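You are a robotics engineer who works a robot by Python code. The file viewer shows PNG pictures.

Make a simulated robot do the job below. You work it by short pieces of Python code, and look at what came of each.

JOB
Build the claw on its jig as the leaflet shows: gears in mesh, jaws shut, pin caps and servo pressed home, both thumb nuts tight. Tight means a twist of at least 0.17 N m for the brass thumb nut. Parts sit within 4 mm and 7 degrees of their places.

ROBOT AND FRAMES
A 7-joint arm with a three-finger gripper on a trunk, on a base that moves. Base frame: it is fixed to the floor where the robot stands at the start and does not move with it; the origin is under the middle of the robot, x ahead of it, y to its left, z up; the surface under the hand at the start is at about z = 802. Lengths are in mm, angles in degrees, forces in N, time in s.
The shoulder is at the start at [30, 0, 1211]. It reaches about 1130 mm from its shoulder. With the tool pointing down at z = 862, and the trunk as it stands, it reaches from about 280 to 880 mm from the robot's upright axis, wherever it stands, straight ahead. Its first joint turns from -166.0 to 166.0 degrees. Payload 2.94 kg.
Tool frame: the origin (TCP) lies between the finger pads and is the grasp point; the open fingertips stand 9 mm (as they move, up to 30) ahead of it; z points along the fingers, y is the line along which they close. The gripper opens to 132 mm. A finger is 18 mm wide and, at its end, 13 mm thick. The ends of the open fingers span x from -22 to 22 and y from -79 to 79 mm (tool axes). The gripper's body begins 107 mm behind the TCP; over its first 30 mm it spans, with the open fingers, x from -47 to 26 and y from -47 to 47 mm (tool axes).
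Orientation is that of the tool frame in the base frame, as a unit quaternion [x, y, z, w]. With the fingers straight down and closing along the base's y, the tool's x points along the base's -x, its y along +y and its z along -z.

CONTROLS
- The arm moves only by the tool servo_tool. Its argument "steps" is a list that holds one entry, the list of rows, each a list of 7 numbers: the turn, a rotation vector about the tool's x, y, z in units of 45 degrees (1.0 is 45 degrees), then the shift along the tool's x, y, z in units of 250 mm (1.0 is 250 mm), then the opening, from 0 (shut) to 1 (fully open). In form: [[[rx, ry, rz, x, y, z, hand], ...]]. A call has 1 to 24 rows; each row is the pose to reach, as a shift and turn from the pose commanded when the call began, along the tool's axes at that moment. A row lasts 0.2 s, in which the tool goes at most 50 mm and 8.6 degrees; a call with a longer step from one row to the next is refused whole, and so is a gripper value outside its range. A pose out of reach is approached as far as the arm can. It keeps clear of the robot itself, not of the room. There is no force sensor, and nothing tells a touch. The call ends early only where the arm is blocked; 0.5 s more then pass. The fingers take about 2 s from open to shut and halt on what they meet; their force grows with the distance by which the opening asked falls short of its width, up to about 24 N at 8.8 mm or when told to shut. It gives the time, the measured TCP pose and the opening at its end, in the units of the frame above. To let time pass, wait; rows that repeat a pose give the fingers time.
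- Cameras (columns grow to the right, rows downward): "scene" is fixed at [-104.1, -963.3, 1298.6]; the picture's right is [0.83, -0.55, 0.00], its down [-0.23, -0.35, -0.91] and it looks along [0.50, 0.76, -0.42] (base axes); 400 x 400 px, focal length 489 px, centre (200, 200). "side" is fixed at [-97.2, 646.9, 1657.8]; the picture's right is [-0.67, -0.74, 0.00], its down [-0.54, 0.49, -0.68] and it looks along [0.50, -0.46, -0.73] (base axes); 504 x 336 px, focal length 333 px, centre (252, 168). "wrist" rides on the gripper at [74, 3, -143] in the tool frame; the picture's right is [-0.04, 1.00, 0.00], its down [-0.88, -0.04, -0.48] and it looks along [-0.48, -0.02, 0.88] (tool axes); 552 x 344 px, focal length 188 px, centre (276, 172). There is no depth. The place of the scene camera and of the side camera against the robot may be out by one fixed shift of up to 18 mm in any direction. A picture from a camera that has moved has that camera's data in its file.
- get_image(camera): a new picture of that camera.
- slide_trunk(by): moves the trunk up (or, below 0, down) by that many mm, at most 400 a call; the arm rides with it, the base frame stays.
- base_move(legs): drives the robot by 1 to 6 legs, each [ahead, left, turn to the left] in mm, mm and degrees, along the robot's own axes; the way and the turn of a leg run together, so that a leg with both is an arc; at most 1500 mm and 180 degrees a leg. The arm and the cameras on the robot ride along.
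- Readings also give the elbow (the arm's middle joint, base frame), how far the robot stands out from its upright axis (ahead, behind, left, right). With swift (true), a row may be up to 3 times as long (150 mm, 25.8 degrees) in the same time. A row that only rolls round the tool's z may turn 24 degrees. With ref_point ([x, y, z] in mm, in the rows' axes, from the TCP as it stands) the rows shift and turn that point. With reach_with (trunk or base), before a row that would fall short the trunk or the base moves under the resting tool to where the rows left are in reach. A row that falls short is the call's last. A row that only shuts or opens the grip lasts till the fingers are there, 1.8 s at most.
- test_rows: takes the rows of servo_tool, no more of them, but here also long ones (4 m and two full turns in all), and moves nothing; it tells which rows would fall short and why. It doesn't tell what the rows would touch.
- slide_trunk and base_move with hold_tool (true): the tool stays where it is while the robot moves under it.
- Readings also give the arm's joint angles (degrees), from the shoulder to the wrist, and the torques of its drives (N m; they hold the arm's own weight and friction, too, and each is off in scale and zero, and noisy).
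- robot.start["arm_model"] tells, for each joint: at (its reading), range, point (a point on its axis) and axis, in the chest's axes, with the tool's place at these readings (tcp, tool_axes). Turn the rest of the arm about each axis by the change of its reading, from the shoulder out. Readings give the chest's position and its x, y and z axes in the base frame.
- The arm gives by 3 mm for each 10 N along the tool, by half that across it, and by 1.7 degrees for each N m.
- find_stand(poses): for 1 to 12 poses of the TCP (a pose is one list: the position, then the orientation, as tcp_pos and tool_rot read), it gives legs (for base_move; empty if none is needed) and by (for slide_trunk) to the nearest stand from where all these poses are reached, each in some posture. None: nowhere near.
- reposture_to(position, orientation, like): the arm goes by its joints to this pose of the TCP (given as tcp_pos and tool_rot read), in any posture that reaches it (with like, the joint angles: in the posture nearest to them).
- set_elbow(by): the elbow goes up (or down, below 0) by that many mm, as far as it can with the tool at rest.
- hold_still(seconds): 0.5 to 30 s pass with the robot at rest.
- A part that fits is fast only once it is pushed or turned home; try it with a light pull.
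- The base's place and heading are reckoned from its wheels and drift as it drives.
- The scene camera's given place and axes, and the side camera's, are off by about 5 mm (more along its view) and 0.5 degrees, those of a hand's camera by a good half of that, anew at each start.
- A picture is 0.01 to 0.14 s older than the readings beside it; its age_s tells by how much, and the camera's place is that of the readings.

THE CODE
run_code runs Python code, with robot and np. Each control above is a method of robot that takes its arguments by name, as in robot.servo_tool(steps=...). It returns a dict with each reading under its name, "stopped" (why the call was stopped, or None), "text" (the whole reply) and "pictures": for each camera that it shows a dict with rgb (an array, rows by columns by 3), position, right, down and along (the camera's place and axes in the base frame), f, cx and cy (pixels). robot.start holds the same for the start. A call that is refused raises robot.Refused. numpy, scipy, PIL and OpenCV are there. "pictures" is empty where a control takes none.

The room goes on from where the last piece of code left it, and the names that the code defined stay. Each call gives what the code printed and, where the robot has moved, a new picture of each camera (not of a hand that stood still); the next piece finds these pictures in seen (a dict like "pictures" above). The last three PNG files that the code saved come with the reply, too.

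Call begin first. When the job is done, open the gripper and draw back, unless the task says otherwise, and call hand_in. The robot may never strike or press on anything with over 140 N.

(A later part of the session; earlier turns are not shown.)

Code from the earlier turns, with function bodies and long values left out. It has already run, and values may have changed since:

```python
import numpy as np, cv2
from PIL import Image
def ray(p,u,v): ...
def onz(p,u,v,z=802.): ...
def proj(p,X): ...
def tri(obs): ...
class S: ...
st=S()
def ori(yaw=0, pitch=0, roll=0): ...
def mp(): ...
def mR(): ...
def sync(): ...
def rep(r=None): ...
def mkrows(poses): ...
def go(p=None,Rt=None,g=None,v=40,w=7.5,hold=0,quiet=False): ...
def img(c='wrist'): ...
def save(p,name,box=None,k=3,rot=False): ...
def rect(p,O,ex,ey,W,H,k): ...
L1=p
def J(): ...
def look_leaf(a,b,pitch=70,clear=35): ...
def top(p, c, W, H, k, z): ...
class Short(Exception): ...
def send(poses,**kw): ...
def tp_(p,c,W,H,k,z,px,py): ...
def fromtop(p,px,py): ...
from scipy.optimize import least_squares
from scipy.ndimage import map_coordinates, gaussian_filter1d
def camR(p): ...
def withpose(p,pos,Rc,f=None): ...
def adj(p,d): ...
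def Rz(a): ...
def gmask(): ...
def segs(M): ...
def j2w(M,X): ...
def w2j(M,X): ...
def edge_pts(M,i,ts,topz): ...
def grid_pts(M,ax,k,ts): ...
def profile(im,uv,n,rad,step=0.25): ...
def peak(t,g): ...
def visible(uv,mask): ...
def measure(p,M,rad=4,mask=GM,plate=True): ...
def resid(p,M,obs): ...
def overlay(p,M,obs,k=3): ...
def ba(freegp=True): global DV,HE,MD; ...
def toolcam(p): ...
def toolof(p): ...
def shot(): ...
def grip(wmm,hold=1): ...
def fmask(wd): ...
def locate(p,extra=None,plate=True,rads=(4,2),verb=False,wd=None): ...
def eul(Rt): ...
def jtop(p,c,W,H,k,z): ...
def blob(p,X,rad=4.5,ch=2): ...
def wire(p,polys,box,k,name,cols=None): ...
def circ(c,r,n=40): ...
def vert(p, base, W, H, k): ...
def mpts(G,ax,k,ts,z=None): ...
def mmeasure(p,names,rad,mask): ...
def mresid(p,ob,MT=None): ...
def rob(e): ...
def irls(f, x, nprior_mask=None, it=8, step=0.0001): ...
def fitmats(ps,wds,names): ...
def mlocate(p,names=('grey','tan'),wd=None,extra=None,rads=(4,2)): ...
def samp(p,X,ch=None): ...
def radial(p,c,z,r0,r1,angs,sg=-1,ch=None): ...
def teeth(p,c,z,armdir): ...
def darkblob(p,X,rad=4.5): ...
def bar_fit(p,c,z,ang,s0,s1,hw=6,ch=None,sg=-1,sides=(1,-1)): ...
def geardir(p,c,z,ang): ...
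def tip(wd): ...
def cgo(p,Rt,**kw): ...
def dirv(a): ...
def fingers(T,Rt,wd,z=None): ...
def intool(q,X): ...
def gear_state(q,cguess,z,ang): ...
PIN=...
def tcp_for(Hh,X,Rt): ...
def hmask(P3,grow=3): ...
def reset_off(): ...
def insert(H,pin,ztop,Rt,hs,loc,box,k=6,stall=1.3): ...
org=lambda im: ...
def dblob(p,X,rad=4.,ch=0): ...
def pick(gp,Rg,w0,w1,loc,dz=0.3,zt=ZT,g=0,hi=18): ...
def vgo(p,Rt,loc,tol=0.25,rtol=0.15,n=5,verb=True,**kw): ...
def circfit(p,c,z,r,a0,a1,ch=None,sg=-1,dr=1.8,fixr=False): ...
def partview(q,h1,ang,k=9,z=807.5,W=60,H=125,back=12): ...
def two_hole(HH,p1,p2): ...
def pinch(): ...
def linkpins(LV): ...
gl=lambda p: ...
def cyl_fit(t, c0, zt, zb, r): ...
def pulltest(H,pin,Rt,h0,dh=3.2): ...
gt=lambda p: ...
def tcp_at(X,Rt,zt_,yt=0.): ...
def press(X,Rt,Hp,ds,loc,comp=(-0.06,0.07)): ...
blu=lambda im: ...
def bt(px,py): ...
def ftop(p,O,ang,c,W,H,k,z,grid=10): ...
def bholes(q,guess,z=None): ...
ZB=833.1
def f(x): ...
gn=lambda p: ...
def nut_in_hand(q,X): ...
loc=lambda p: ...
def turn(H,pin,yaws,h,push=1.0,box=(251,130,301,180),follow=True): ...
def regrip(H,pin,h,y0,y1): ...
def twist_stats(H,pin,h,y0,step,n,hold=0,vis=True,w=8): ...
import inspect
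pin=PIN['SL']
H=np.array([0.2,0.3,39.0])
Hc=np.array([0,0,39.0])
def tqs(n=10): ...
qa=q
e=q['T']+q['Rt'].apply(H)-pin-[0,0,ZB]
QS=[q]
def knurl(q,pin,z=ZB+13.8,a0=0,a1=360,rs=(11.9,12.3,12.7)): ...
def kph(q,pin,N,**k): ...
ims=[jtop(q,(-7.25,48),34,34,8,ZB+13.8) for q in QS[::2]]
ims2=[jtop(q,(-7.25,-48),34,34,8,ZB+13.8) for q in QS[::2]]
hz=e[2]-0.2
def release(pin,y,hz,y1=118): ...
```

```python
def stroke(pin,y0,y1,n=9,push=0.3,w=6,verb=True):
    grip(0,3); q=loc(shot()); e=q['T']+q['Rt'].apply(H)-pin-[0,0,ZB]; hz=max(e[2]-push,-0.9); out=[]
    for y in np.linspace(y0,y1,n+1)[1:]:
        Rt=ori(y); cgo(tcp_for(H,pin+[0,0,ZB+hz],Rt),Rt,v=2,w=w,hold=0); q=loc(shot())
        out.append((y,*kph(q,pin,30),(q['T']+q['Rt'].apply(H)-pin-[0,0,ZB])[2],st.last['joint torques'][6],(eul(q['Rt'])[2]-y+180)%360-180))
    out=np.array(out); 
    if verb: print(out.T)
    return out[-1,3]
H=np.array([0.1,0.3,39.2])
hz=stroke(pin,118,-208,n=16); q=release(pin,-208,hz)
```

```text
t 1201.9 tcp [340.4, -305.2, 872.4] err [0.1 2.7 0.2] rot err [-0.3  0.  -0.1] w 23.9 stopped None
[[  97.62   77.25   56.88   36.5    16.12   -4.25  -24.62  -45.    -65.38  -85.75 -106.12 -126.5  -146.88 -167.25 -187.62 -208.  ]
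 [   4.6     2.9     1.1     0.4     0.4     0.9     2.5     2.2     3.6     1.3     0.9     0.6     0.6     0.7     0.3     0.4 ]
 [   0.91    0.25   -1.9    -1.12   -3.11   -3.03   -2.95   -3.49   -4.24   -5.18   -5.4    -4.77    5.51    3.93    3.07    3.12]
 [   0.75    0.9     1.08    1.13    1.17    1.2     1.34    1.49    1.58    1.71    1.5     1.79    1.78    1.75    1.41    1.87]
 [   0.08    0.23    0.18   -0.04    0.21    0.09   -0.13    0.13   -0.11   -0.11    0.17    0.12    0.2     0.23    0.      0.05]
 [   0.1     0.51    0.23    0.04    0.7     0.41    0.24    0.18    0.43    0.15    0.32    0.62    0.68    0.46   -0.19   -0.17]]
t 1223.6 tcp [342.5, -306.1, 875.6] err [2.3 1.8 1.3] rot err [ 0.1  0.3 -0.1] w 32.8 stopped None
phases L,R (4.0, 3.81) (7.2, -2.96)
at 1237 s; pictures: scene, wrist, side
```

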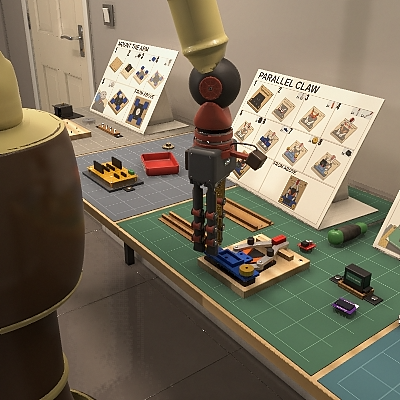

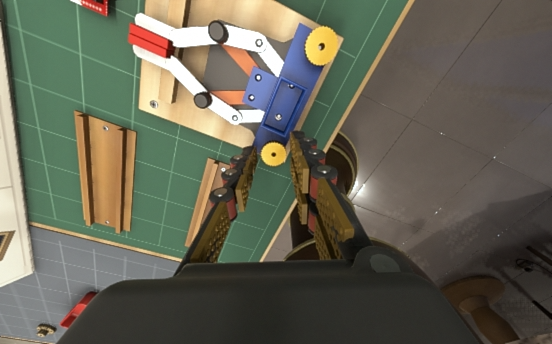

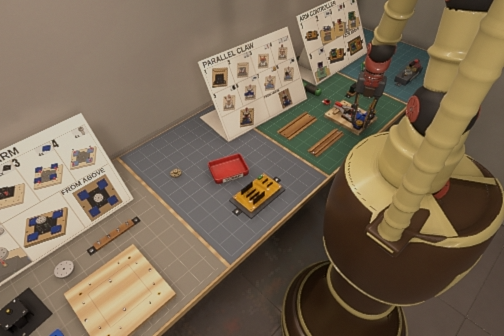

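```python
H=np.array([0.1,0.3,38.8])
hz=stroke(pin,118,-208,n=16,push=0.6,w=4); q=release(pin,-208,hz)
```

```text
t 1238.1 tcp [341.5, -305.5, 873.3] err [1.6 2.3 2. ] rot err [ 0.1  0.2 -0. ] w 24.1 stopped None
[[  97.62   77.25   56.88   36.5    16.12   -4.25  -24.62  -45.    -65.38  -85.75 -106.12 -126.5  -146.88 -167.25 -187.62 -208.  ]
 [   3.6     3.3     0.9     0.4     0.2     1.4     2.6     2.6     2.8     2.      1.      0.7     1.      0.9     1.1     2.5 ]
 [   2.85    2.21    0.24    0.24   -2.25   -0.91   -1.67   -2.87   -3.73   -4.06   -4.71   -4.35    5.82    4.5     2.87    3.23]
 [   0.92    0.83    0.55    0.43    0.28    0.36    0.39    0.5     0.36    0.61    0.6     0.51    0.41    0.37    0.45    0.51]
 [   0.12    0.14    0.13    0.18    0.18   -0.19    0.16    0.17    0.1     0.      0.02    0.33   -0.08    0.08   -0.23    0.24]
 [   0.97    0.43    0.44    0.45    0.49    0.02    0.52    0.49    0.46    0.61    0.24    0.48    0.04    0.57    0.38    0.33]]
t 1264.7 tcp [340.3, -305.7, 873.3] err [0.6 2.1 1.9] rot err [ 0.1 -0.1  0.2] w 32.9 stopped None
phases L,R (3.3, 3.47) (6.9, -2.73)
at 1277 s; pictures: scene, wrist, side
```

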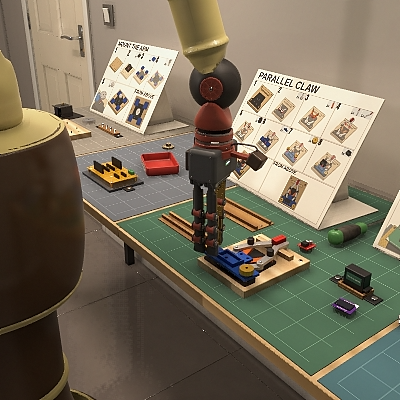

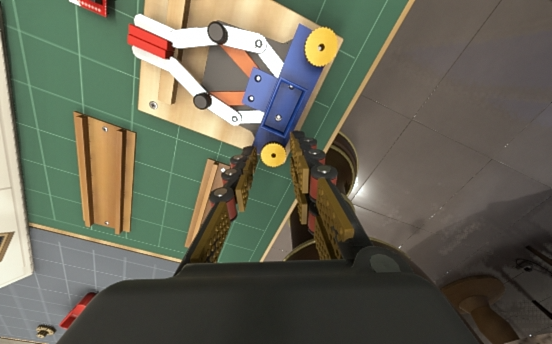

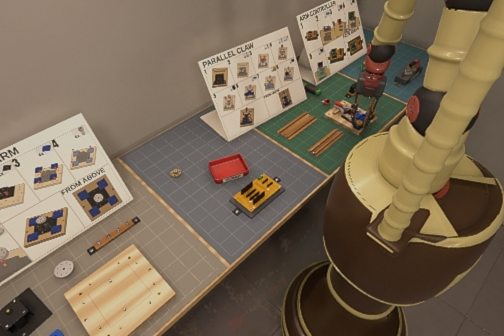

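```python
go(st.p+[0,0,30],v=10)
pin=PIN['SR']; Rt=ori(110); H=np.array([0.1,0.3,38.2])
cgo(tcp_for(H,pin+[0,0,ZB+30],Rt),Rt,v=15); print(J())
q=vgo(tcp_for(H,pin+[0,0,ZB+10],Rt),Rt,loc,tol=0.6,n=3,v=6)
q=vgo(tcp_for(H,pin+[0,0,ZB],Rt),Rt,loc,tol=0.4,n=3,v=3); print(kph(q,pin,30),J())
hz=stroke(pin,110,-212,n=16,push=0.6,w=4); q=release(pin,-212,hz,110)
```

```text
t 1278.2 tcp [341.3, -304.5, 901.3] err [1.3 3.3 1.1] rot err [-0.   0.2  0.2] w 32.9 stopped None
[51.9, 19.7, 39.5, 94.8, 0.0, 25.9, -161.8]
  vis [ 346.37 -401.64  880.64] e [-0.21 -0.03  0.66] er [-0.17 -0.23 -0.02] med 0.06 387
  vis [ 346.38 -401.53  880.74] e [-0.22 -0.14  0.56] er [-0.14 -0.22 -0.02] med 0.07 385
  vis [ 345.98 -401.99  871.06] e [0.18 0.31 0.24] er [-0.15 -0.22 -0.02] med 0.06 381
(2.9, -2.91) [51.9, 22.7, 40.7, 93.2, 0.0, 23.3, -161.9]
t 1285.2 tcp [346.6, -400.5, 870.3] err [1.6 3.2 0.2] rot err [ 0.1  0.3 -0.2] w 24.1 stopped None
[[  89.88   69.75   49.62   29.5     9.38  -10.75  -30.88  -51.    -71.12  -91.25 -111.38 -131.5  -151.62 -171.75 -191.88 -212.  ]
 [   2.2     1.2     1.      1.3     0.8     1.2     1.7     2.9     2.5     1.6     1.      1.      1.5     1.1     1.      2.1 ]
 [  -4.68   -5.83    4.24    2.48    2.17    0.94   -0.64   -4.63   -5.88    5.01    2.95    0.86    1.18   -0.59   -2.36   -3.92]
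 [   0.02   -0.3    -0.41   -0.49   -0.44   -0.7    -0.69   -0.91   -0.89   -0.94   -0.91   -0.76   -0.96   -0.81   -0.68   -0.66]
 [   0.13    0.27    0.07   -0.18    0.15    0.1     0.14    0.04    0.09    0.04    0.14   -0.02    0.06    0.21    0.22    0.01]
 [   0.49    0.55    0.2     0.17    0.39    0.44    0.38    0.39   -0.06    0.61    0.34    0.57    0.27    0.5     0.5     0.5 ]]
t 1311.9 tcp [345.8, -401.2, 871.0] err [1.  2.4 1.5] rot err [0.2 0.2 0.1] w 32.8 stopped None
phases L,R (0.5, 4.84) (3.3, -3.8)
at 1323 s; pictures: scene, wrist, side
```

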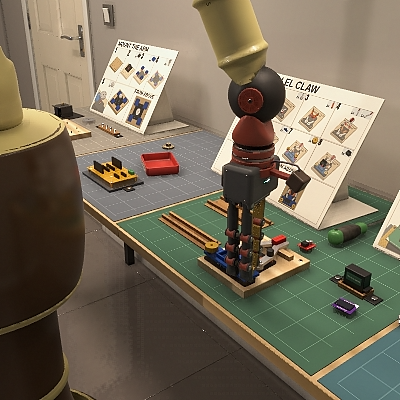

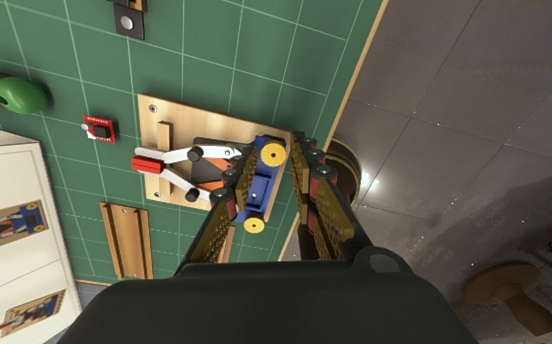

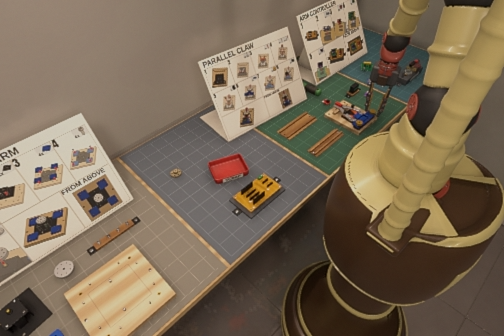

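```python
t0=st.last['time']
hz=stroke(pin,110,-212,n=16,push=0.6,w=4); print(st.last['time']-t0); q=release(pin,-212,hz,110)
```

```text
t 1324.8 tcp [344.4, -400.1, 871.2] err [-0.6  3.6  1.1] rot err [ 0.3 -0.   0.1] w 24.3 stopped None
[[  89.88   69.75   49.62   29.5     9.38  -10.75  -30.88  -51.    -71.12  -91.25 -111.38 -131.5  -151.62 -171.75 -191.88 -212.  ]
 [   2.7     1.4     0.9     1.1     0.8     1.4     1.2     2.2     2.7     1.7     1.1     0.7     1.      1.      1.      2.1 ]
 [  -5.08    5.72    5.4     3.8     3.08    2.66    0.45   -1.34   -2.36   -3.89   -5.02    5.59    5.28    4.09    2.46    1.66]
 [  -0.02    0.22    0.05    0.14    0.08    0.07    0.05    0.1     0.21   -0.15   -0.07    0.02   -0.22   -0.08   -0.05    0.01]
 [   0.16   -0.27    0.11    0.06    0.18    0.06   -0.03    0.04    0.2     0.02    0.21    0.07    0.15    0.03   -0.04    0.07]
 [   0.27    0.28    0.65    0.87    0.41    0.47    0.35    0.66    0.68    0.02    0.34    0.38    0.48    0.33    0.5     0.28]]
26.09999999999991
t 1351.1 tcp [345.8, -401.9, 871.5] err [1.  1.7 1.3] rot err [ 0.2 -0.1  0.2] w 32.8 stopped None
phases L,R (0.7, 4.0) (2.9, 1.47)
at 1362 s; pictures: scene, wrist, side
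```

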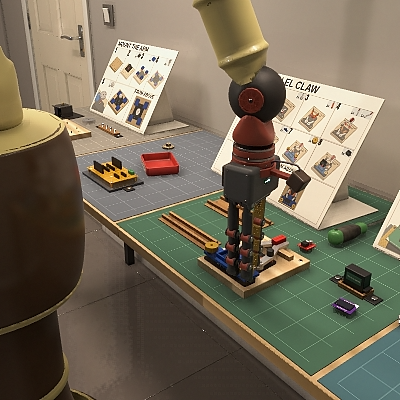

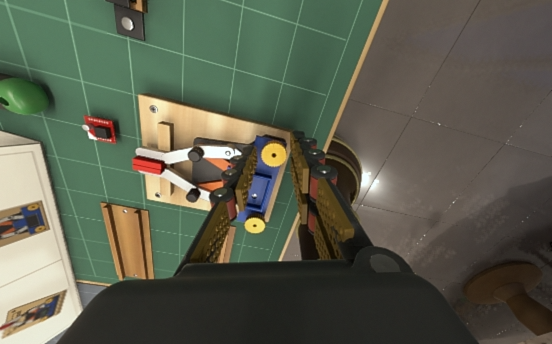

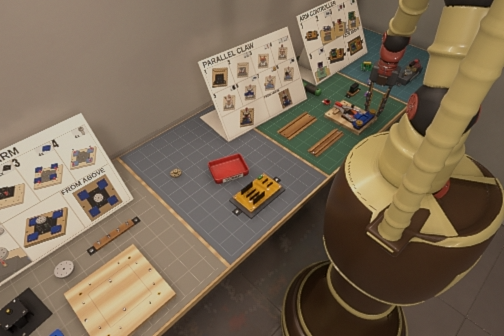

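```python
for k in range(2):
    hz=stroke(pin,110,-212,n=16,push=0.6,w=4); q=release(pin,-212,hz,110)
```

```text
t 1363.9 tcp [345.8, -400.3, 870.3] err [0.8 3.4 0.2] rot err [ 0.1  0.2 -0.2] w 23.7 stopped None
[[  89.88   69.75   49.62   29.5     9.38  -10.75  -30.88  -51.    -71.12  -91.25 -111.38 -131.5  -151.62 -171.75 -191.88 -212.  ]
 [   2.6     1.3     0.8     0.9     0.6     1.5     1.6     1.9     2.7     1.3     0.7     0.9     1.3     0.8     0.9     2.1 ]
 [   0.56   -1.23   -1.81   -2.39   -2.97   -3.41   -4.51   -1.41   -2.97   -4.11   -5.42    5.64    5.2     5.5     3.07    2.67]
 [  -0.06   -0.14   -0.22   -0.3    -0.17   -0.55   -0.62   -0.74   -0.95   -0.96   -0.81   -0.72   -0.94   -0.68   -0.63   -0.43]
 [   0.21    0.05   -0.12    0.03   -0.04    0.19   -0.04    0.17   -0.03    0.04    0.11    0.02   -0.18    0.3     0.26   -0.05]
 [   0.49    0.67    0.45    0.36    0.29    0.3     0.46    0.74    0.57    0.48    0.63    0.3     0.41    0.78    0.55    0.39]]
t 1390.8 tcp [345.6, -401.5, 871.7] err [0.8 2.1 2. ] rot err [ 0.2  0.2 -0.2] w 32.7 stopped None
phases L,R (1.0, 3.31) (2.5, 2.2)
t 1404.1 tcp [345.8, -400.6, 871.0] err [1.6 2.9 1.1] rot err [ 0.3  0.2 -0.2] w 24.0 stopped None
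[[  89.88   69.75   49.62   29.5     9.38  -10.75  -30.88  -51.    -71.12  -91.25 -111.38 -131.5  -151.62 -171.75 -191.88 -212.  ]
 [   3.4     1.3     0.9     1.      0.6     1.      1.1     2.3     2.7     1.3     0.9     1.2     1.3     1.4     1.1     2.1 ]
 [   1.6     1.68    0.64   -2.6    -1.55   -3.07   -3.34    5.52    5.78    5.49    4.71    4.5     5.68    5.73    4.85    5.32]
 [  -0.17   -0.41   -0.88   -1.45   -1.46   -1.54   -1.5    -0.87   -0.58   -0.87   -0.99   -1.02   -1.14   -0.95   -0.9    -0.95]
 [   0.      0.18    0.06    0.24    0.04    0.11    0.07    0.31   -0.12    0.09    0.16    0.01    0.33    0.18    0.13    0.24]
 [   0.31    0.62    0.43    0.32    0.57    0.37    0.34    0.43    0.13    0.83    0.78    0.04    0.71    0.29    0.37    0.78]]
t 1430.6 tcp [345.9, -400.4, 869.6] err [1.8 3.  0.6] rot err [ 0.2 -0.1  0.1] w 32.9 stopped None
phases L,R (0.4, 4.14) (2.5, 5.54)
at 1444 s; pictures: scene, wrist, side
```

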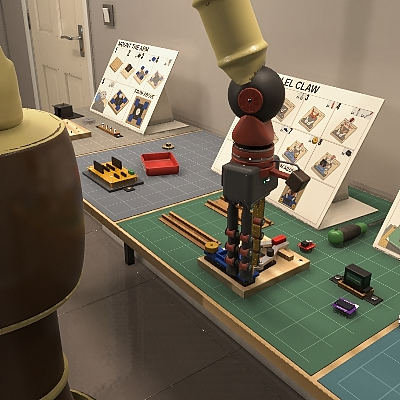

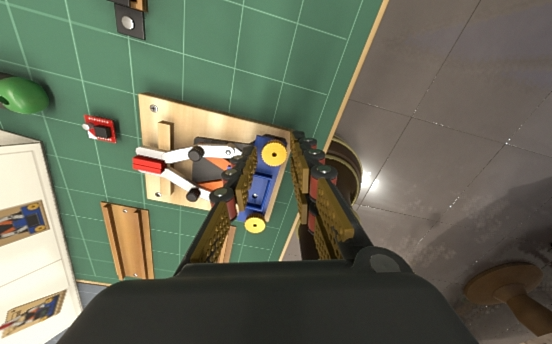

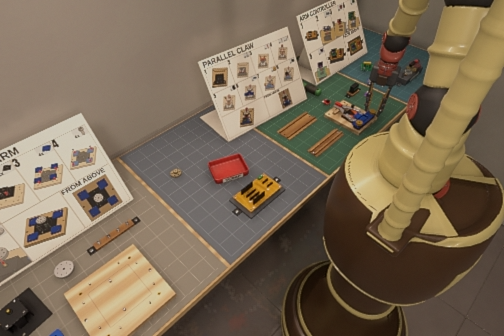

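```python
hz=stroke(pin,110,-212,n=12,push=0.5,w=4); q=release(pin,-212,hz,110)
go(st.p+[0,0,30],v=10)
pin=PIN['SL']; Rt=ori(118); H=np.array([0.1,0.3,38.9])
cgo(tcp_for(H,pin+[0,0,ZB+30],Rt),Rt,v=15); print(J())
q=vgo(tcp_for(H,pin+[0,0,ZB+10],Rt),Rt,loc,tol=0.6,n=3,v=6,verb=False)
q=vgo(tcp_for(H,pin+[0,0,ZB],Rt),Rt,loc,tol=0.4,n=3,v=3,verb=False); print(kph(q,pin,30),kph(q,PIN['SR'],30))
for k in range(3):
    hz=stroke(pin,118,-208,n=12,push=0.5,w=4); q=release(pin,-208,hz)
```

```text
t 1445.5 tcp [346.5, -401.3, 873.0] err [1.4 2.4 2.7] rot err [ 0.3  0.2 -0. ] w 23.8 stopped None
[[  83.17   56.33   29.5     2.67  -24.17  -51.    -77.83 -104.67 -131.5  -158.33 -185.17 -212.  ]
 [   2.7     0.9     1.4     0.9     1.4     2.1     1.8     0.8     0.9     0.9     0.7     2.3 ]
 [   4.87    5.61    5.1     5.42   -5.3     5.71    5.41    4.93    5.09   -5.72    5.52    5.17]
 [   0.7     0.77    0.41    0.34    0.36    0.56    0.8     0.61    0.68    0.43    0.7     0.62]
 [   0.02   -0.02    0.11    0.06    0.04    0.16    0.11   -0.31    0.01   -0.05    0.07    0.08]
 [   0.76    0.62    0.63    0.33    0.5     0.42    0.64    0.43    0.32    0.84    0.66    0.54]]
t 1468.3 tcp [346.4, -401.2, 871.3] err [1.7 2.7 0.4] rot err [ 0.2  0.3 -0.2] w 32.9 stopped None
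phases L,R (0.8, 4.27) (2.5, 5.24)
t 1480.4 tcp [345.9, -401.7, 899.9] err [ 1.   2.3 -0.3] rot err [0.1 0.1 0.1] w 32.9 stopped None
[44.5, 11.5, 44.3, 104.1, -0.5, 20.1, -162.3]
(5.1, 3.11) (8.4, 5.56)
t 1488.7 tcp [341.4, -305.6, 872.3] err [1.  2.3 1.4] rot err [-0.1  0.3  0.3] w 23.4 stopped None
[[  90.83   63.67   36.5     9.33  -17.83  -45.    -72.17  -99.33 -126.5  -153.67 -180.83 -208.  ]
 [   2.6     2.5     0.6     0.4     2.3     3.1     3.2     1.      0.4     0.9     1.1     3.  ]
 [   2.81    1.39   -0.29   -1.39   -0.4    -1.93   -2.58   -3.49   -3.22   -4.39   -5.76    5.69]
 [   0.27   -0.08   -0.01    0.01   -0.08   -0.      0.01   -0.05    0.1    -0.17   -0.02   -0.07]
 [   0.12    0.22    0.14    0.16    0.31    0.17    0.04    0.13    0.06   -0.02    0.15    0.06]
 [   0.47    0.74    0.4     0.37    0.03    0.75    0.82    0.65    0.45    0.45    0.39    0.35]]
t 1512.0 tcp [340.8, -305.3, 872.3] err [0.7 2.5 1.3] rot err [0.2 0.2 0.3] w 32.9 stopped None
phases L,R (3.8, 5.6) (7.4, 5.35)
t 1524.9 tcp [341.3, -306.1, 871.7] err [1.1 1.8 0.6] rot err [-0.3  0.   0.2] w 24.1 stopped None
[[  90.83   63.67   36.5     9.33  -17.83  -45.    -72.17  -99.33 -126.5  -153.67 -180.83 -208.  ]
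 [   3.6     2.      0.9     0.8     1.5     3.      2.4     1.      0.7     0.6     0.7     2.6 ]
 [   5.19    3.87    2.25    2.47    3.56    2.92    3.29    2.79    5.      2.55    2.47    3.35]
 [   1.03    0.64    0.75    0.82    0.66    0.67    0.67    0.5     0.58    0.66    0.58    0.67]
 [   0.11    0.04   -0.01    0.14   -0.22    0.21    0.31    0.03    0.13    0.2     0.16    0.17]
 [   0.52    0.12    0.38    0.73    0.37    0.68    0.24    0.34    0.57    0.53    0.51    0.53]]
t 1547.7 tcp [340.8, -305.9, 872.9] err [0.7 1.9 1.1] rot err [ 0.4  0.  -0.1] w 32.8 stopped None
phases L,R (4.8, 2.97) (7.9, 5.53)
t 1562.7 tcp [341.2, -306.7, 872.6] err [1.7 1.4 2.2] rot err [-0.   0.2 -0.1] w 23.8 stopped None
[[  90.83   63.67   36.5     9.33  -17.83  -45.    -72.17  -99.33 -126.5  -153.67 -180.83 -208.  ]
 [   2.9     2.9     0.7     1.3     1.6     3.4     3.      1.3     0.6     0.7     0.7     2.7 ]
 [   3.25    2.99    2.95    2.31    3.53    3.03    3.01    2.82    4.99    4.46    2.23    3.17]
 [   0.18   -0.51   -0.34   -0.49   -0.5    -0.32   -0.16   -0.58   -0.4    -0.45   -0.23   -0.47]
 [  -0.53    0.15   -0.04    0.01    0.19    0.1     0.1    -0.2    -0.11    0.05   -0.06    0.01]
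 [   0.25    0.46    0.54    0.35    0.66    0.65    0.22    0.45    0.4     0.26    0.29    0.31]]
t 1585.8 tcp [339.5, -305.1, 871.4] err [0.2 2.9 1.5] rot err [ 0.2 -0.2  0.1] w 32.9 stopped None
phases L,R (3.6, 3.18) (8.2, 5.47)
at 1597 s; pictures: scene, wrist, side
```

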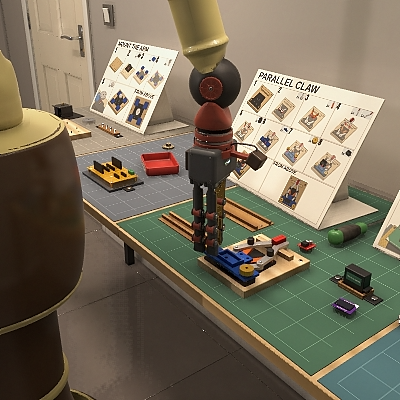

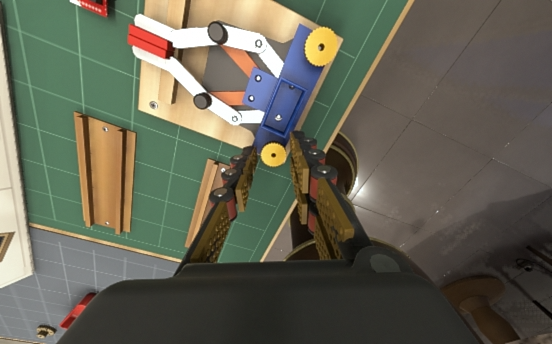

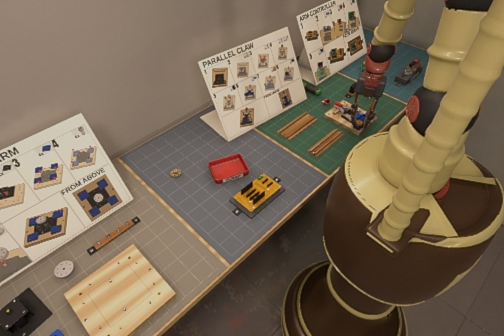

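```python
go(st.p+[0,0,40],v=10); reset_off()
go((380,-360,940),ori(60)); go((420,-430,950),ori(0)); grip(60)
go((470,-500,950),ori(0)); print(J())
q=gn(shot()); print(q['T'],eul(q['Rt']),q['med'],q['n']); V1=q
save(q,'a.png',box=(196,60,356,200),k=6)
```

```text
t 1598.2 tcp [340.0, -305.6, 911.8] err [0.5 2.5 1.4] rot err [-0.   0.2 -0. ] w 32.9 stopped None
t 1601.1 tcp [379.8, -357.7, 939.3] err [-0.2  2.3 -0.7] rot err [ 0.1  0.1 -0.2] w 32.9 stopped None
t 1603.5 tcp [420.9, -427.3, 951.0] err [0.9 2.7 1. ] rot err [ 0.1 -0.2  0. ] w 32.9 stopped None
t 1604.7 tcp [420.1, -427.5, 948.8] err [ 0.1  2.5 -1.2] rot err [ 0.2 -0.2  0. ] w 60.1 stopped None
t 1605.9 tcp [471.0, -498.1, 950.4] err [1.  1.9 0.4] rot err [ 0.3 -0.1  0. ] w 60.1 stopped None
[48.7, 34.0, 27.9, 73.7, 0.4, 44.3, -49.0]
[ 471.75 -498.61  950.83] [0.33 0.06 0.07] 0.048679916169598755 528
at 1606 s; pictures: scene, wrist, side, a.png
```

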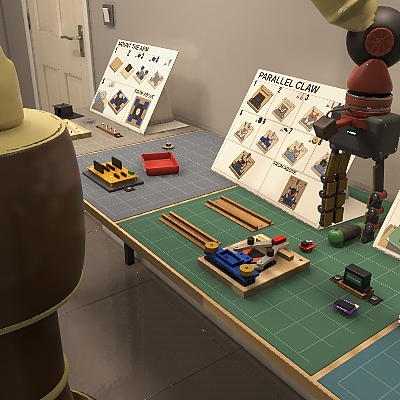

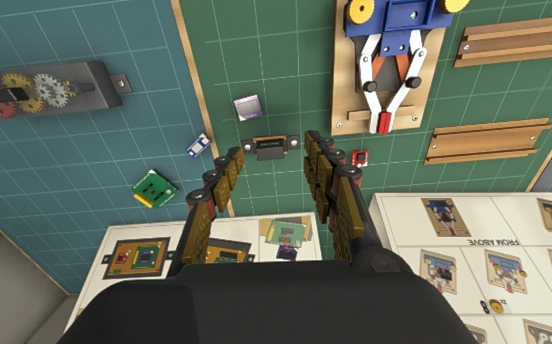

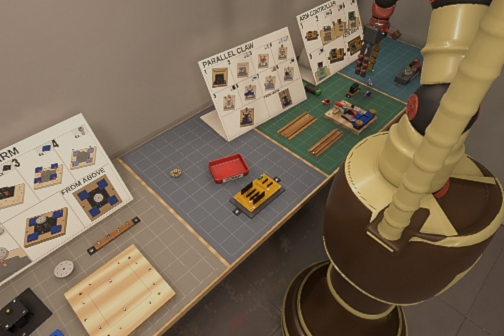

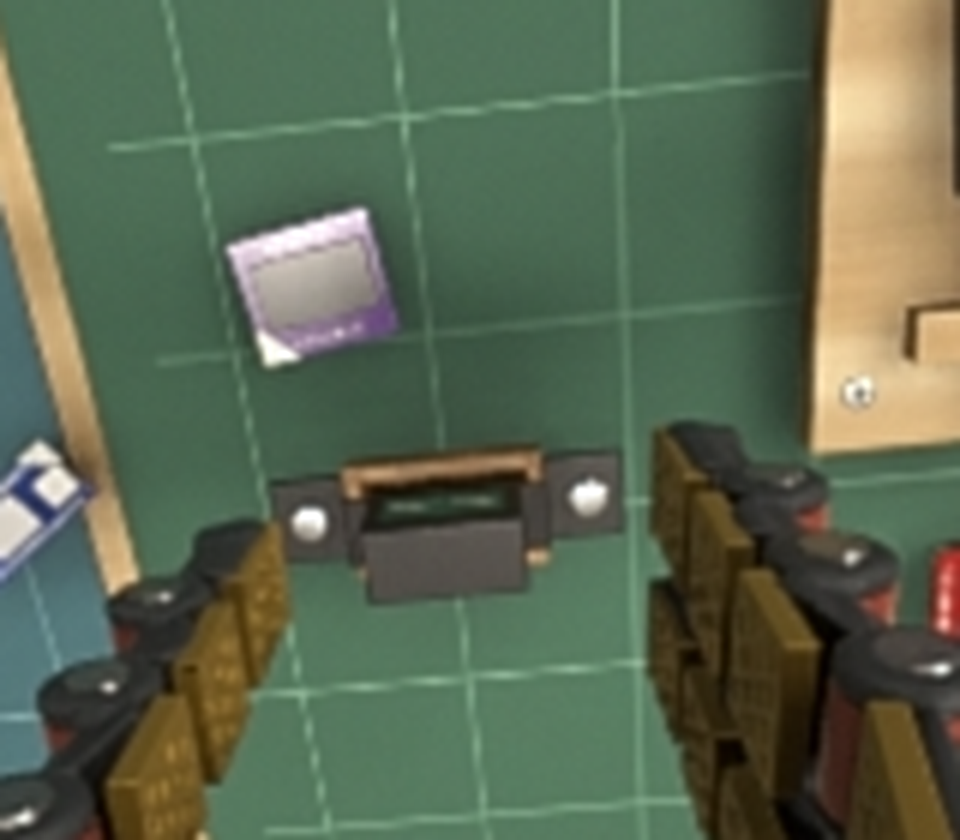

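```python
grip(75)
go((440,-510,905),ori(0),v=20,hold=1); V2=gn(shot())
go((470,-515,915),ori(50),v=20); go((500,-490,915),ori(93),v=20,hold=1); V3=gn(shot())
go((500,-515,915),ori(140),v=20,hold=1) if False else None
for q in (V2,V3): print(q['T'],q['med'],q['n'])
def crop(q,X,r=35,k=10):
    u,v=proj(q,np.asarray(X,float)).round().astype(int); return wire(q,[],(u-r,v-r,u+r,v+r),k,None)
Image.fromarray(np.hstack([crop(q,(503,-512,820),40,9) for q in (V2,V3)])).save('a.png')
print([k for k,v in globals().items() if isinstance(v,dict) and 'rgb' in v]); import os; print(os.listdir('.'))
```

```text
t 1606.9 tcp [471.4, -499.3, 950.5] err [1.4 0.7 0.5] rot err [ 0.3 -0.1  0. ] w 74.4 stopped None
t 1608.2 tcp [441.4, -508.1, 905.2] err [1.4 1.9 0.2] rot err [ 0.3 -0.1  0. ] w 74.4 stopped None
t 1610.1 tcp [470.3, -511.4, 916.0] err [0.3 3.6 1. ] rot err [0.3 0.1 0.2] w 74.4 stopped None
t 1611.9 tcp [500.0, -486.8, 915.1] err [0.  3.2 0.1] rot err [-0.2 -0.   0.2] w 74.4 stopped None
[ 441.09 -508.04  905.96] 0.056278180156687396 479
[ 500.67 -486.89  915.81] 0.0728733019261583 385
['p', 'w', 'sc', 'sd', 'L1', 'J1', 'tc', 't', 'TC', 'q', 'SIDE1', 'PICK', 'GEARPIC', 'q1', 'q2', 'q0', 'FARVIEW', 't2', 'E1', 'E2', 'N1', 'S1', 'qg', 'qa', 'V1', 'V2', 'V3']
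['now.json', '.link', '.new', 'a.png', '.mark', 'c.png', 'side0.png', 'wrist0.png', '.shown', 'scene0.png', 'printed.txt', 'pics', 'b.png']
at 1612 s; pictures: scene, wrist, side, a.png
```

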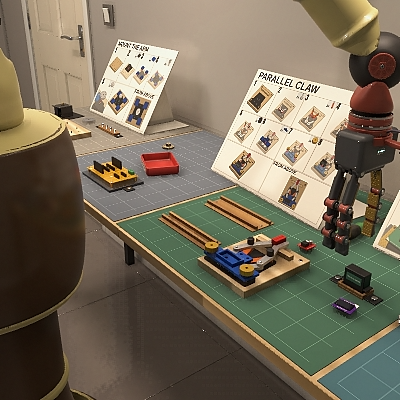

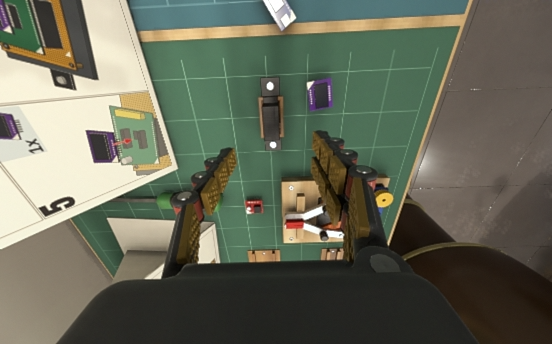

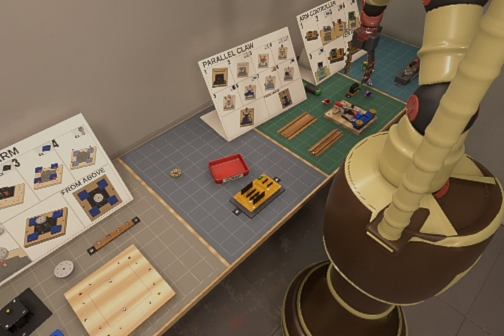

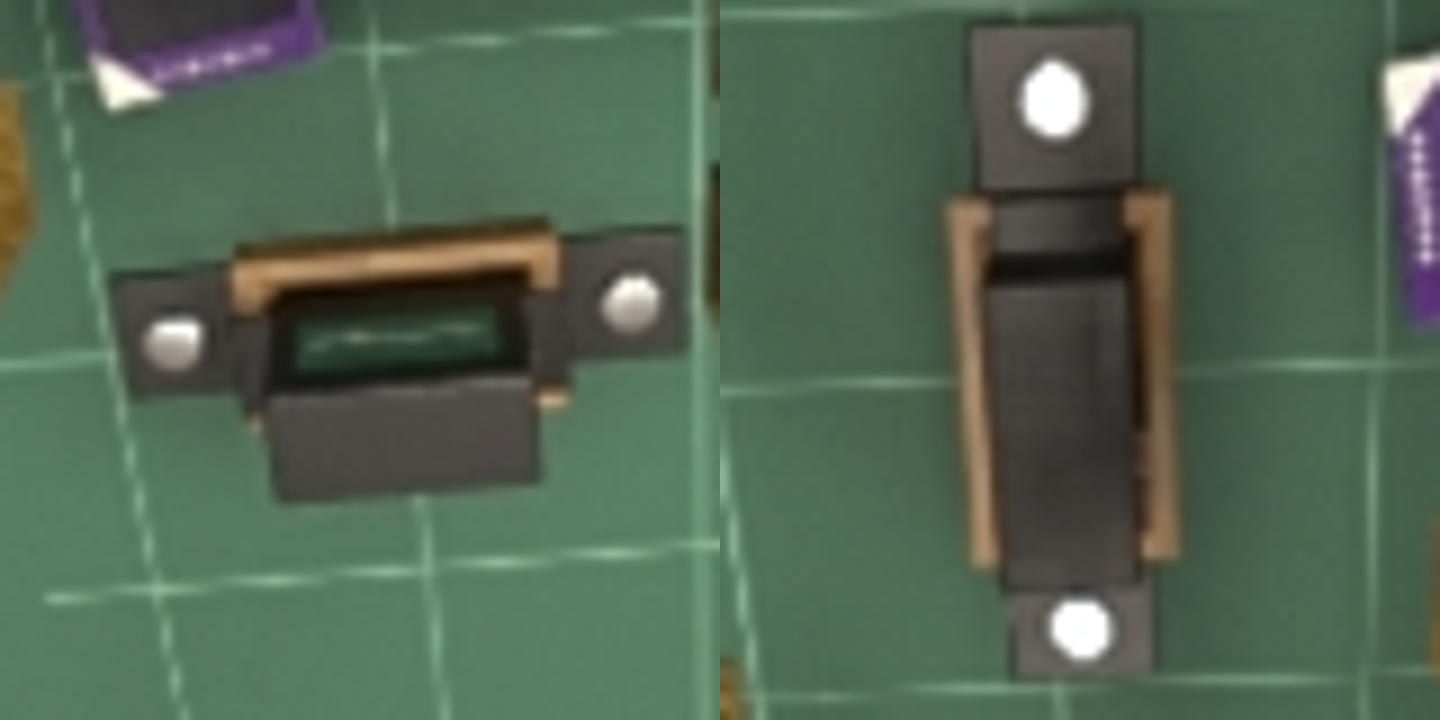

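```python
def uc(q,X,r,k,px,py):
    u,v=proj(q,np.asarray(X,float)).round().astype(int); return (q,u-r+px/k,v-r+py/k)
X0=(503,-512,820)
pairs=[((265,392),(1128-720,277)),((530,373),(1143-720,585)),((543,483),(1003-720,590)),((277,503),(990-720,282))]
C=[]
for a,b in pairs:
    X,e=tri([uc(V2,X0,40,9,*a),uc(V3,X0,40,9,*b)]); C.append(X); print(X,e)
C=np.array(C); print(C.mean(0))
# holder outer corners / ears
for a,b in [((233,262),(1173-720,193)),((558,232),(1178-720,557))]:
    print('holder',tri([uc(V2,X0,40,9,*a),uc(V3,X0,40,9,*b)]))
go((500,-490,935),v=20)
for yy in (20,-60,-130,-177): go((510,-510,935),ori(yy))
go((535,-511,915),v=20,hold=1); V4=gn(shot()); print(J(),V4['med'])
Image.fromarray(crop(V4,X0,40,9)).save('a.png')
print(os.listdir('pics')[:10])
```

```text
[ 496.4  -525.64  839.71] [array([-0., -0.]), array([-0.,  0.])]
[ 493.61 -486.9   842.2 ] [array([0.2, 0.1]), array([ 0.1, -0.2])]
[ 512.6  -485.43  841.99] [array([-0.1, -0.1]), array([-0.1,  0.2])]
[ 513.48 -525.17  843.25] [array([-0.2, -0.1]), array([-0.1,  0.3])]
[ 504.02 -505.78  841.79]
holder (array([ 490.06, -532.14,  809.68]), [array([-0.1, -0. ]), array([-0.1,  0.1])])
holder (array([ 487.63, -480.01,  808.65]), [array([-0., -0.]), array([-0.,  0.])])
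t 1612.6 tcp [501.2, -488.2, 934.6] err [ 1.2  1.8 -0.4] rot err [-0.   0.2  0.2] w 74.4 stopped None
t 1615.0 tcp [511.1, -507.3, 935.1] err [1.1 2.7 0.1] rot err [ 0.   0.  -0.2] w 74.4 stopped None
t 1617.8 tcp [511.0, -507.2, 935.4] err [1.  2.8 0.4] rot err [ 0.2  0.1 -0.1] w 74.4 stopped None
t 1620.9 tcp [511.9, -507.7, 936.5] err [1.9 2.3 1.5] rot err [-0.1 -0.2  0.1] w 74.4 stopped None
t 1623.3 tcp [510.9, -507.1, 935.8] err [0.9 2.9 0.8] rot err [ 0.1 -0.2 -0.1] w 74.4 stopped None
t 1624.9 tcp [535.1, -508.3, 915.9] err [0.1 2.7 0.9] rot err [ 0.1 -0.2 -0. ] w 74.4 stopped None
[45.3, 43.7, 25.2, 63.8, 0.4, 47.0, 131.4] 0.06641926627046219
['1545_wrist.json', '115_wrist.png', '645_scene.json', '932_side.png', '516_wrist.png', '136_wrist.png', '1773_wrist.json', '001_scene.png', '1262_wrist.json', '1252_side.json']
at 1625 s; pictures: scene, wrist, side, a.png
```

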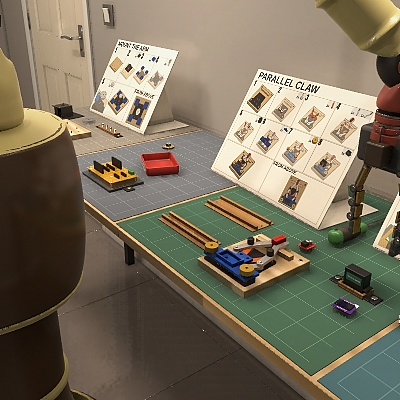

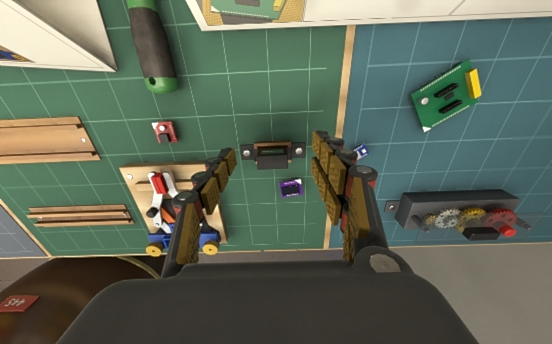

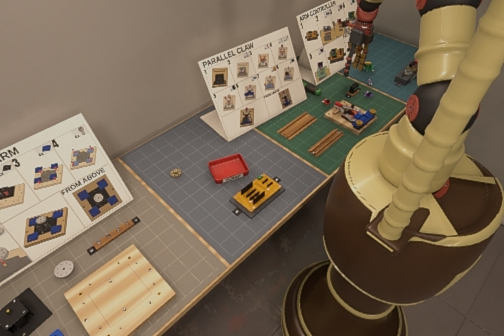

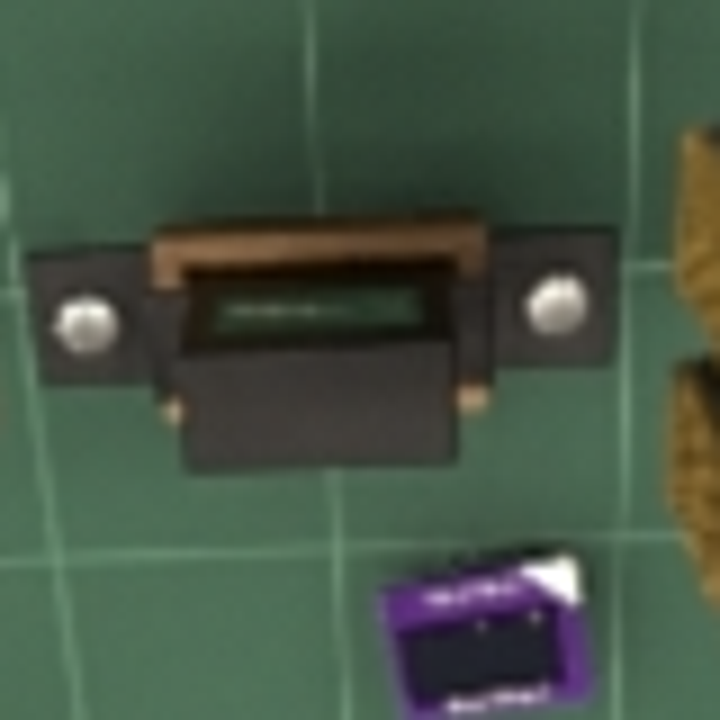

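```python
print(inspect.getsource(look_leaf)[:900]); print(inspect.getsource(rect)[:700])
def boxtop(x):
    cx,cy,z,th,L,W=x; Q=Rz(th)
    return np.array([(sx*W/2,sy*L/2,0) for sx,sy in ((-1,-1),(-1,1),(1,1),(1,-1),(-1,-1))])@Q.T+[cx,cy,z]
def edge_obs(q,P,rad=1.6):
    im=q['rgb'].astype(float)@[.3,.59,.11]; im=gaussian_filter1d(gaussian_filter1d(im,.5,0),.5,1); ob=[]
    for i in range(4):
        for t in np.linspace(.15,.85,9):
            X=P[i]*(1-t)+P[i+1]*t; uv=proj(q,X); d=proj(q,P[i+1])-proj(q,P[i]); n=np.array([-d[1],d[0]])/np.hypot(*d)
            s=np.arange(-rad,rad+.01,.1); v=map_coordinates(im,[uv[1]+s*n[1]-.5,uv[0]+s*n[0]-.5],order=3); g=np.abs(np.gradient(v,.1)); k=g.argmax()
            if 0<k<len(s)-1 and g[k]>5: ob.append((i,t,uv+s[k]*n,n))
    return ob
x=np.array([504,-505.8,841.8,3,40,19.5]); VS=[V1,V2,V3,V4]
for rad in (1.6,1.0):
    OB=[edge_obs(q,boxtop(x),rad) for q in VS]
    def f_(x):
        P=boxtop(x); return np.array([(proj(q,P[i]*(1-t)+P[i+1]*t)-uv)@n for q,ob in zip(VS,OB) for i,t,uv,n in ob])
    r=least_squares(f_,x,loss='soft_l1',f_scale=.2); x=r.x; print(x,np.median(np.abs(r.fun)),len(r.fun))
SV=x.copy()
ims=[]
for q in VS:
    u,v=proj(q,x[:3]).round().astype(int); P=boxtop(x); ims.append(wire(q,[P,P-[0,0,28]],(u-28,v-32,u+28,v+24),8,None))
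Image.fromarray(np.vstack([np.hstack(ims[:2]),np.hstack(ims[2:])])).save('a.png')
save(L1,'b.png',k=2.5)
```

```text
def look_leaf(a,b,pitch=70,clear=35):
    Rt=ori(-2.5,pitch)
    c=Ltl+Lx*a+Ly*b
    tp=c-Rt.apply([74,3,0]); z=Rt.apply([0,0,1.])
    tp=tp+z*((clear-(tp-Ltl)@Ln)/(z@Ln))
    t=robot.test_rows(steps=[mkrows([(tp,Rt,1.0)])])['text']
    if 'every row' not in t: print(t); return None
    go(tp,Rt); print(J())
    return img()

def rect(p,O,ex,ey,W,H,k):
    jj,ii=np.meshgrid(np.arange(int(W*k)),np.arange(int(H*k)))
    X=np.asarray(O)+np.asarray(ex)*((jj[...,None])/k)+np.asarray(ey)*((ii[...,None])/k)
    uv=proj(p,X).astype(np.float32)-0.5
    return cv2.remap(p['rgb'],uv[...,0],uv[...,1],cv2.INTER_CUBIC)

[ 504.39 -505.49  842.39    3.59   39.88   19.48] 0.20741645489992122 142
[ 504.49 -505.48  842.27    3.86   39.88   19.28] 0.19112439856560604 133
at 1625 s; pictures: a.png, b.png
```

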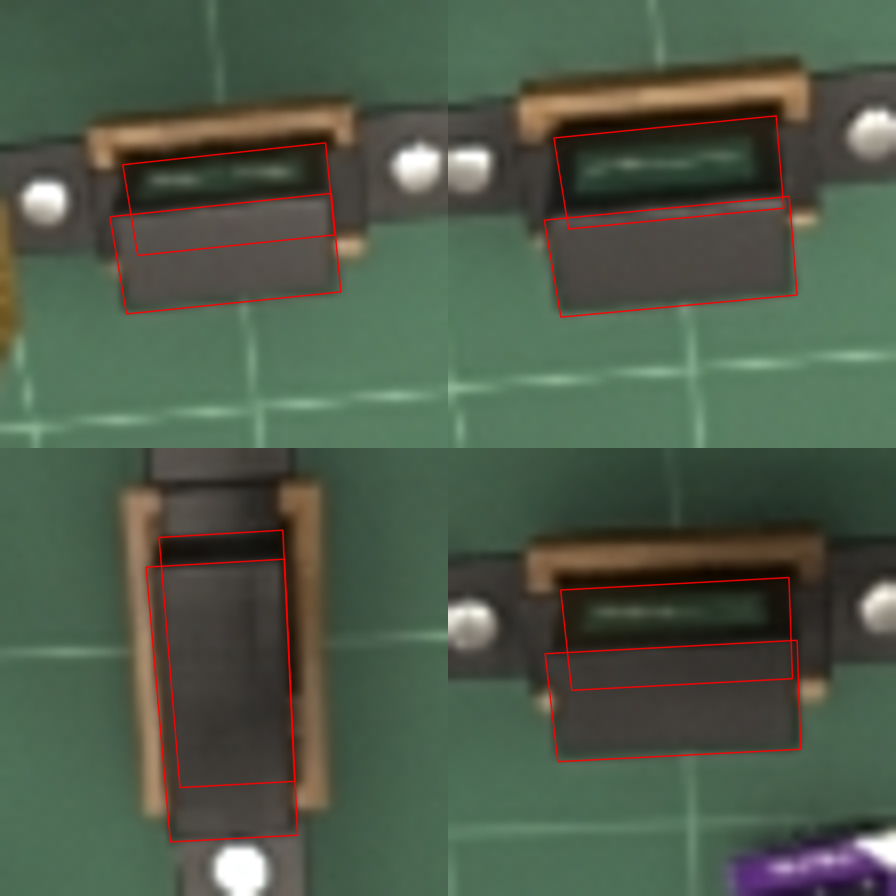

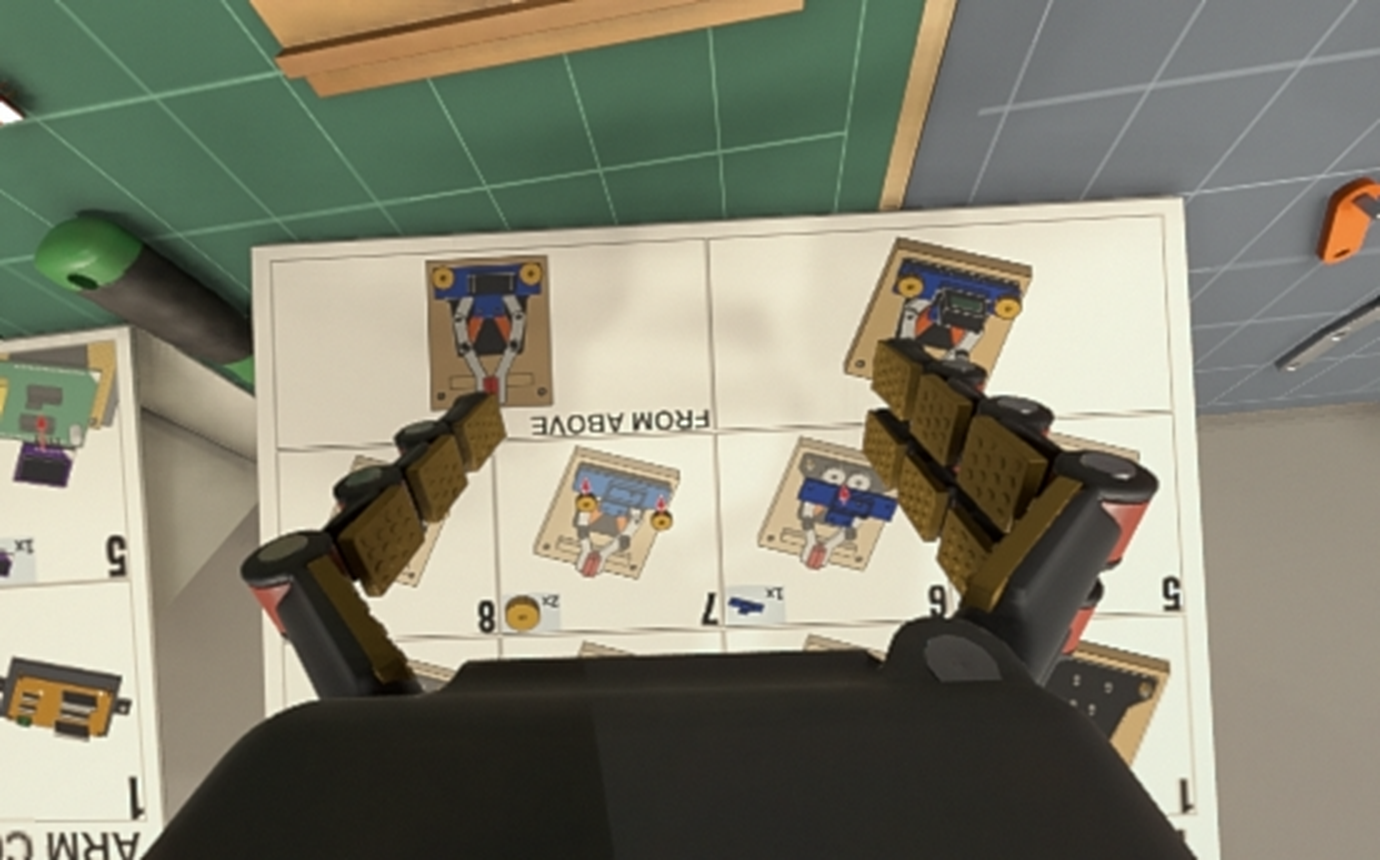

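```python
go((510,-508,935),v=20)
for yy in (-130,-60,20,93.5): go((505,-506,935),ori(yy))
Rs=ori(93.5); grip(34); reset_off(); print(J())
SC=np.array([504.45,-505.48,842.3])
q=vgo(SC+[0,0,tip(34)+12],Rs,gn,tol=0.6,n=3,v=15)
u,v=proj(q,SC).round().astype(int); a=wire(q,[boxtop(SV)],(u-35,v-40,u+35,v+30),8,None)
q=vgo(SC+[0,0,tip(34)-17],Rs,gn,tol=0.5,n=3,v=6)
u,v=proj(q,SC).round().astype(int); b=wire(q,[boxtop(SV)],(u-35,v-40,u+35,v+30),8,None)
Image.fromarray(np.hstack([a,b])).save('a.png')
```

```text
t 1626.3 tcp [509.9, -504.8, 937.1] err [-0.1  3.2  2.1] rot err [ 0.1 -0.3 -0.1] w 74.4 stopped None
t 1628.8 tcp [506.0, -504.3, 935.6] err [1.  1.7 0.6] rot err [ 0.2 -0.1 -0.2] w 74.4 stopped None
t 1631.1 tcp [505.4, -503.9, 935.9] err [0.4 2.1 0.9] rot err [-0.1  0.3  0.3] w 74.4 stopped None
t 1633.8 tcp [505.7, -503.7, 935.1] err [0.7 2.3 0.1] rot err [0.1 0.2 0.3] w 74.4 stopped None
t 1636.2 tcp [504.6, -502.4, 935.0] err [-0.4  3.6  0. ] rot err [-0.   0.2  0.4] w 74.4 stopped None
t 1637.5 tcp [505.3, -503.5, 935.3] err [0.3 2.5 0.3] rot err [-0. -0. -0.] w 34.1 stopped None
[46.7, 38.4, 27.0, 68.5, 0.0, 45.7, -140.2]
  vis [ 504.85 -501.57  886.8 ] e [-0.4  -3.91 -1.17] er [ 0.06  0.06 -0.03] med 0.07 365
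  vis [ 504.46 -505.51  885.34] e [-0.01  0.03  0.28] er [ 0.12  0.01 -0.04] med 0.08 369
  vis [ 504.44 -505.58  856.59] e [0.01 0.1  0.04] er [ 0.11  0.01 -0.03] med 0.06 323
at 1641 s; pictures: scene, wrist, side, a.png
```

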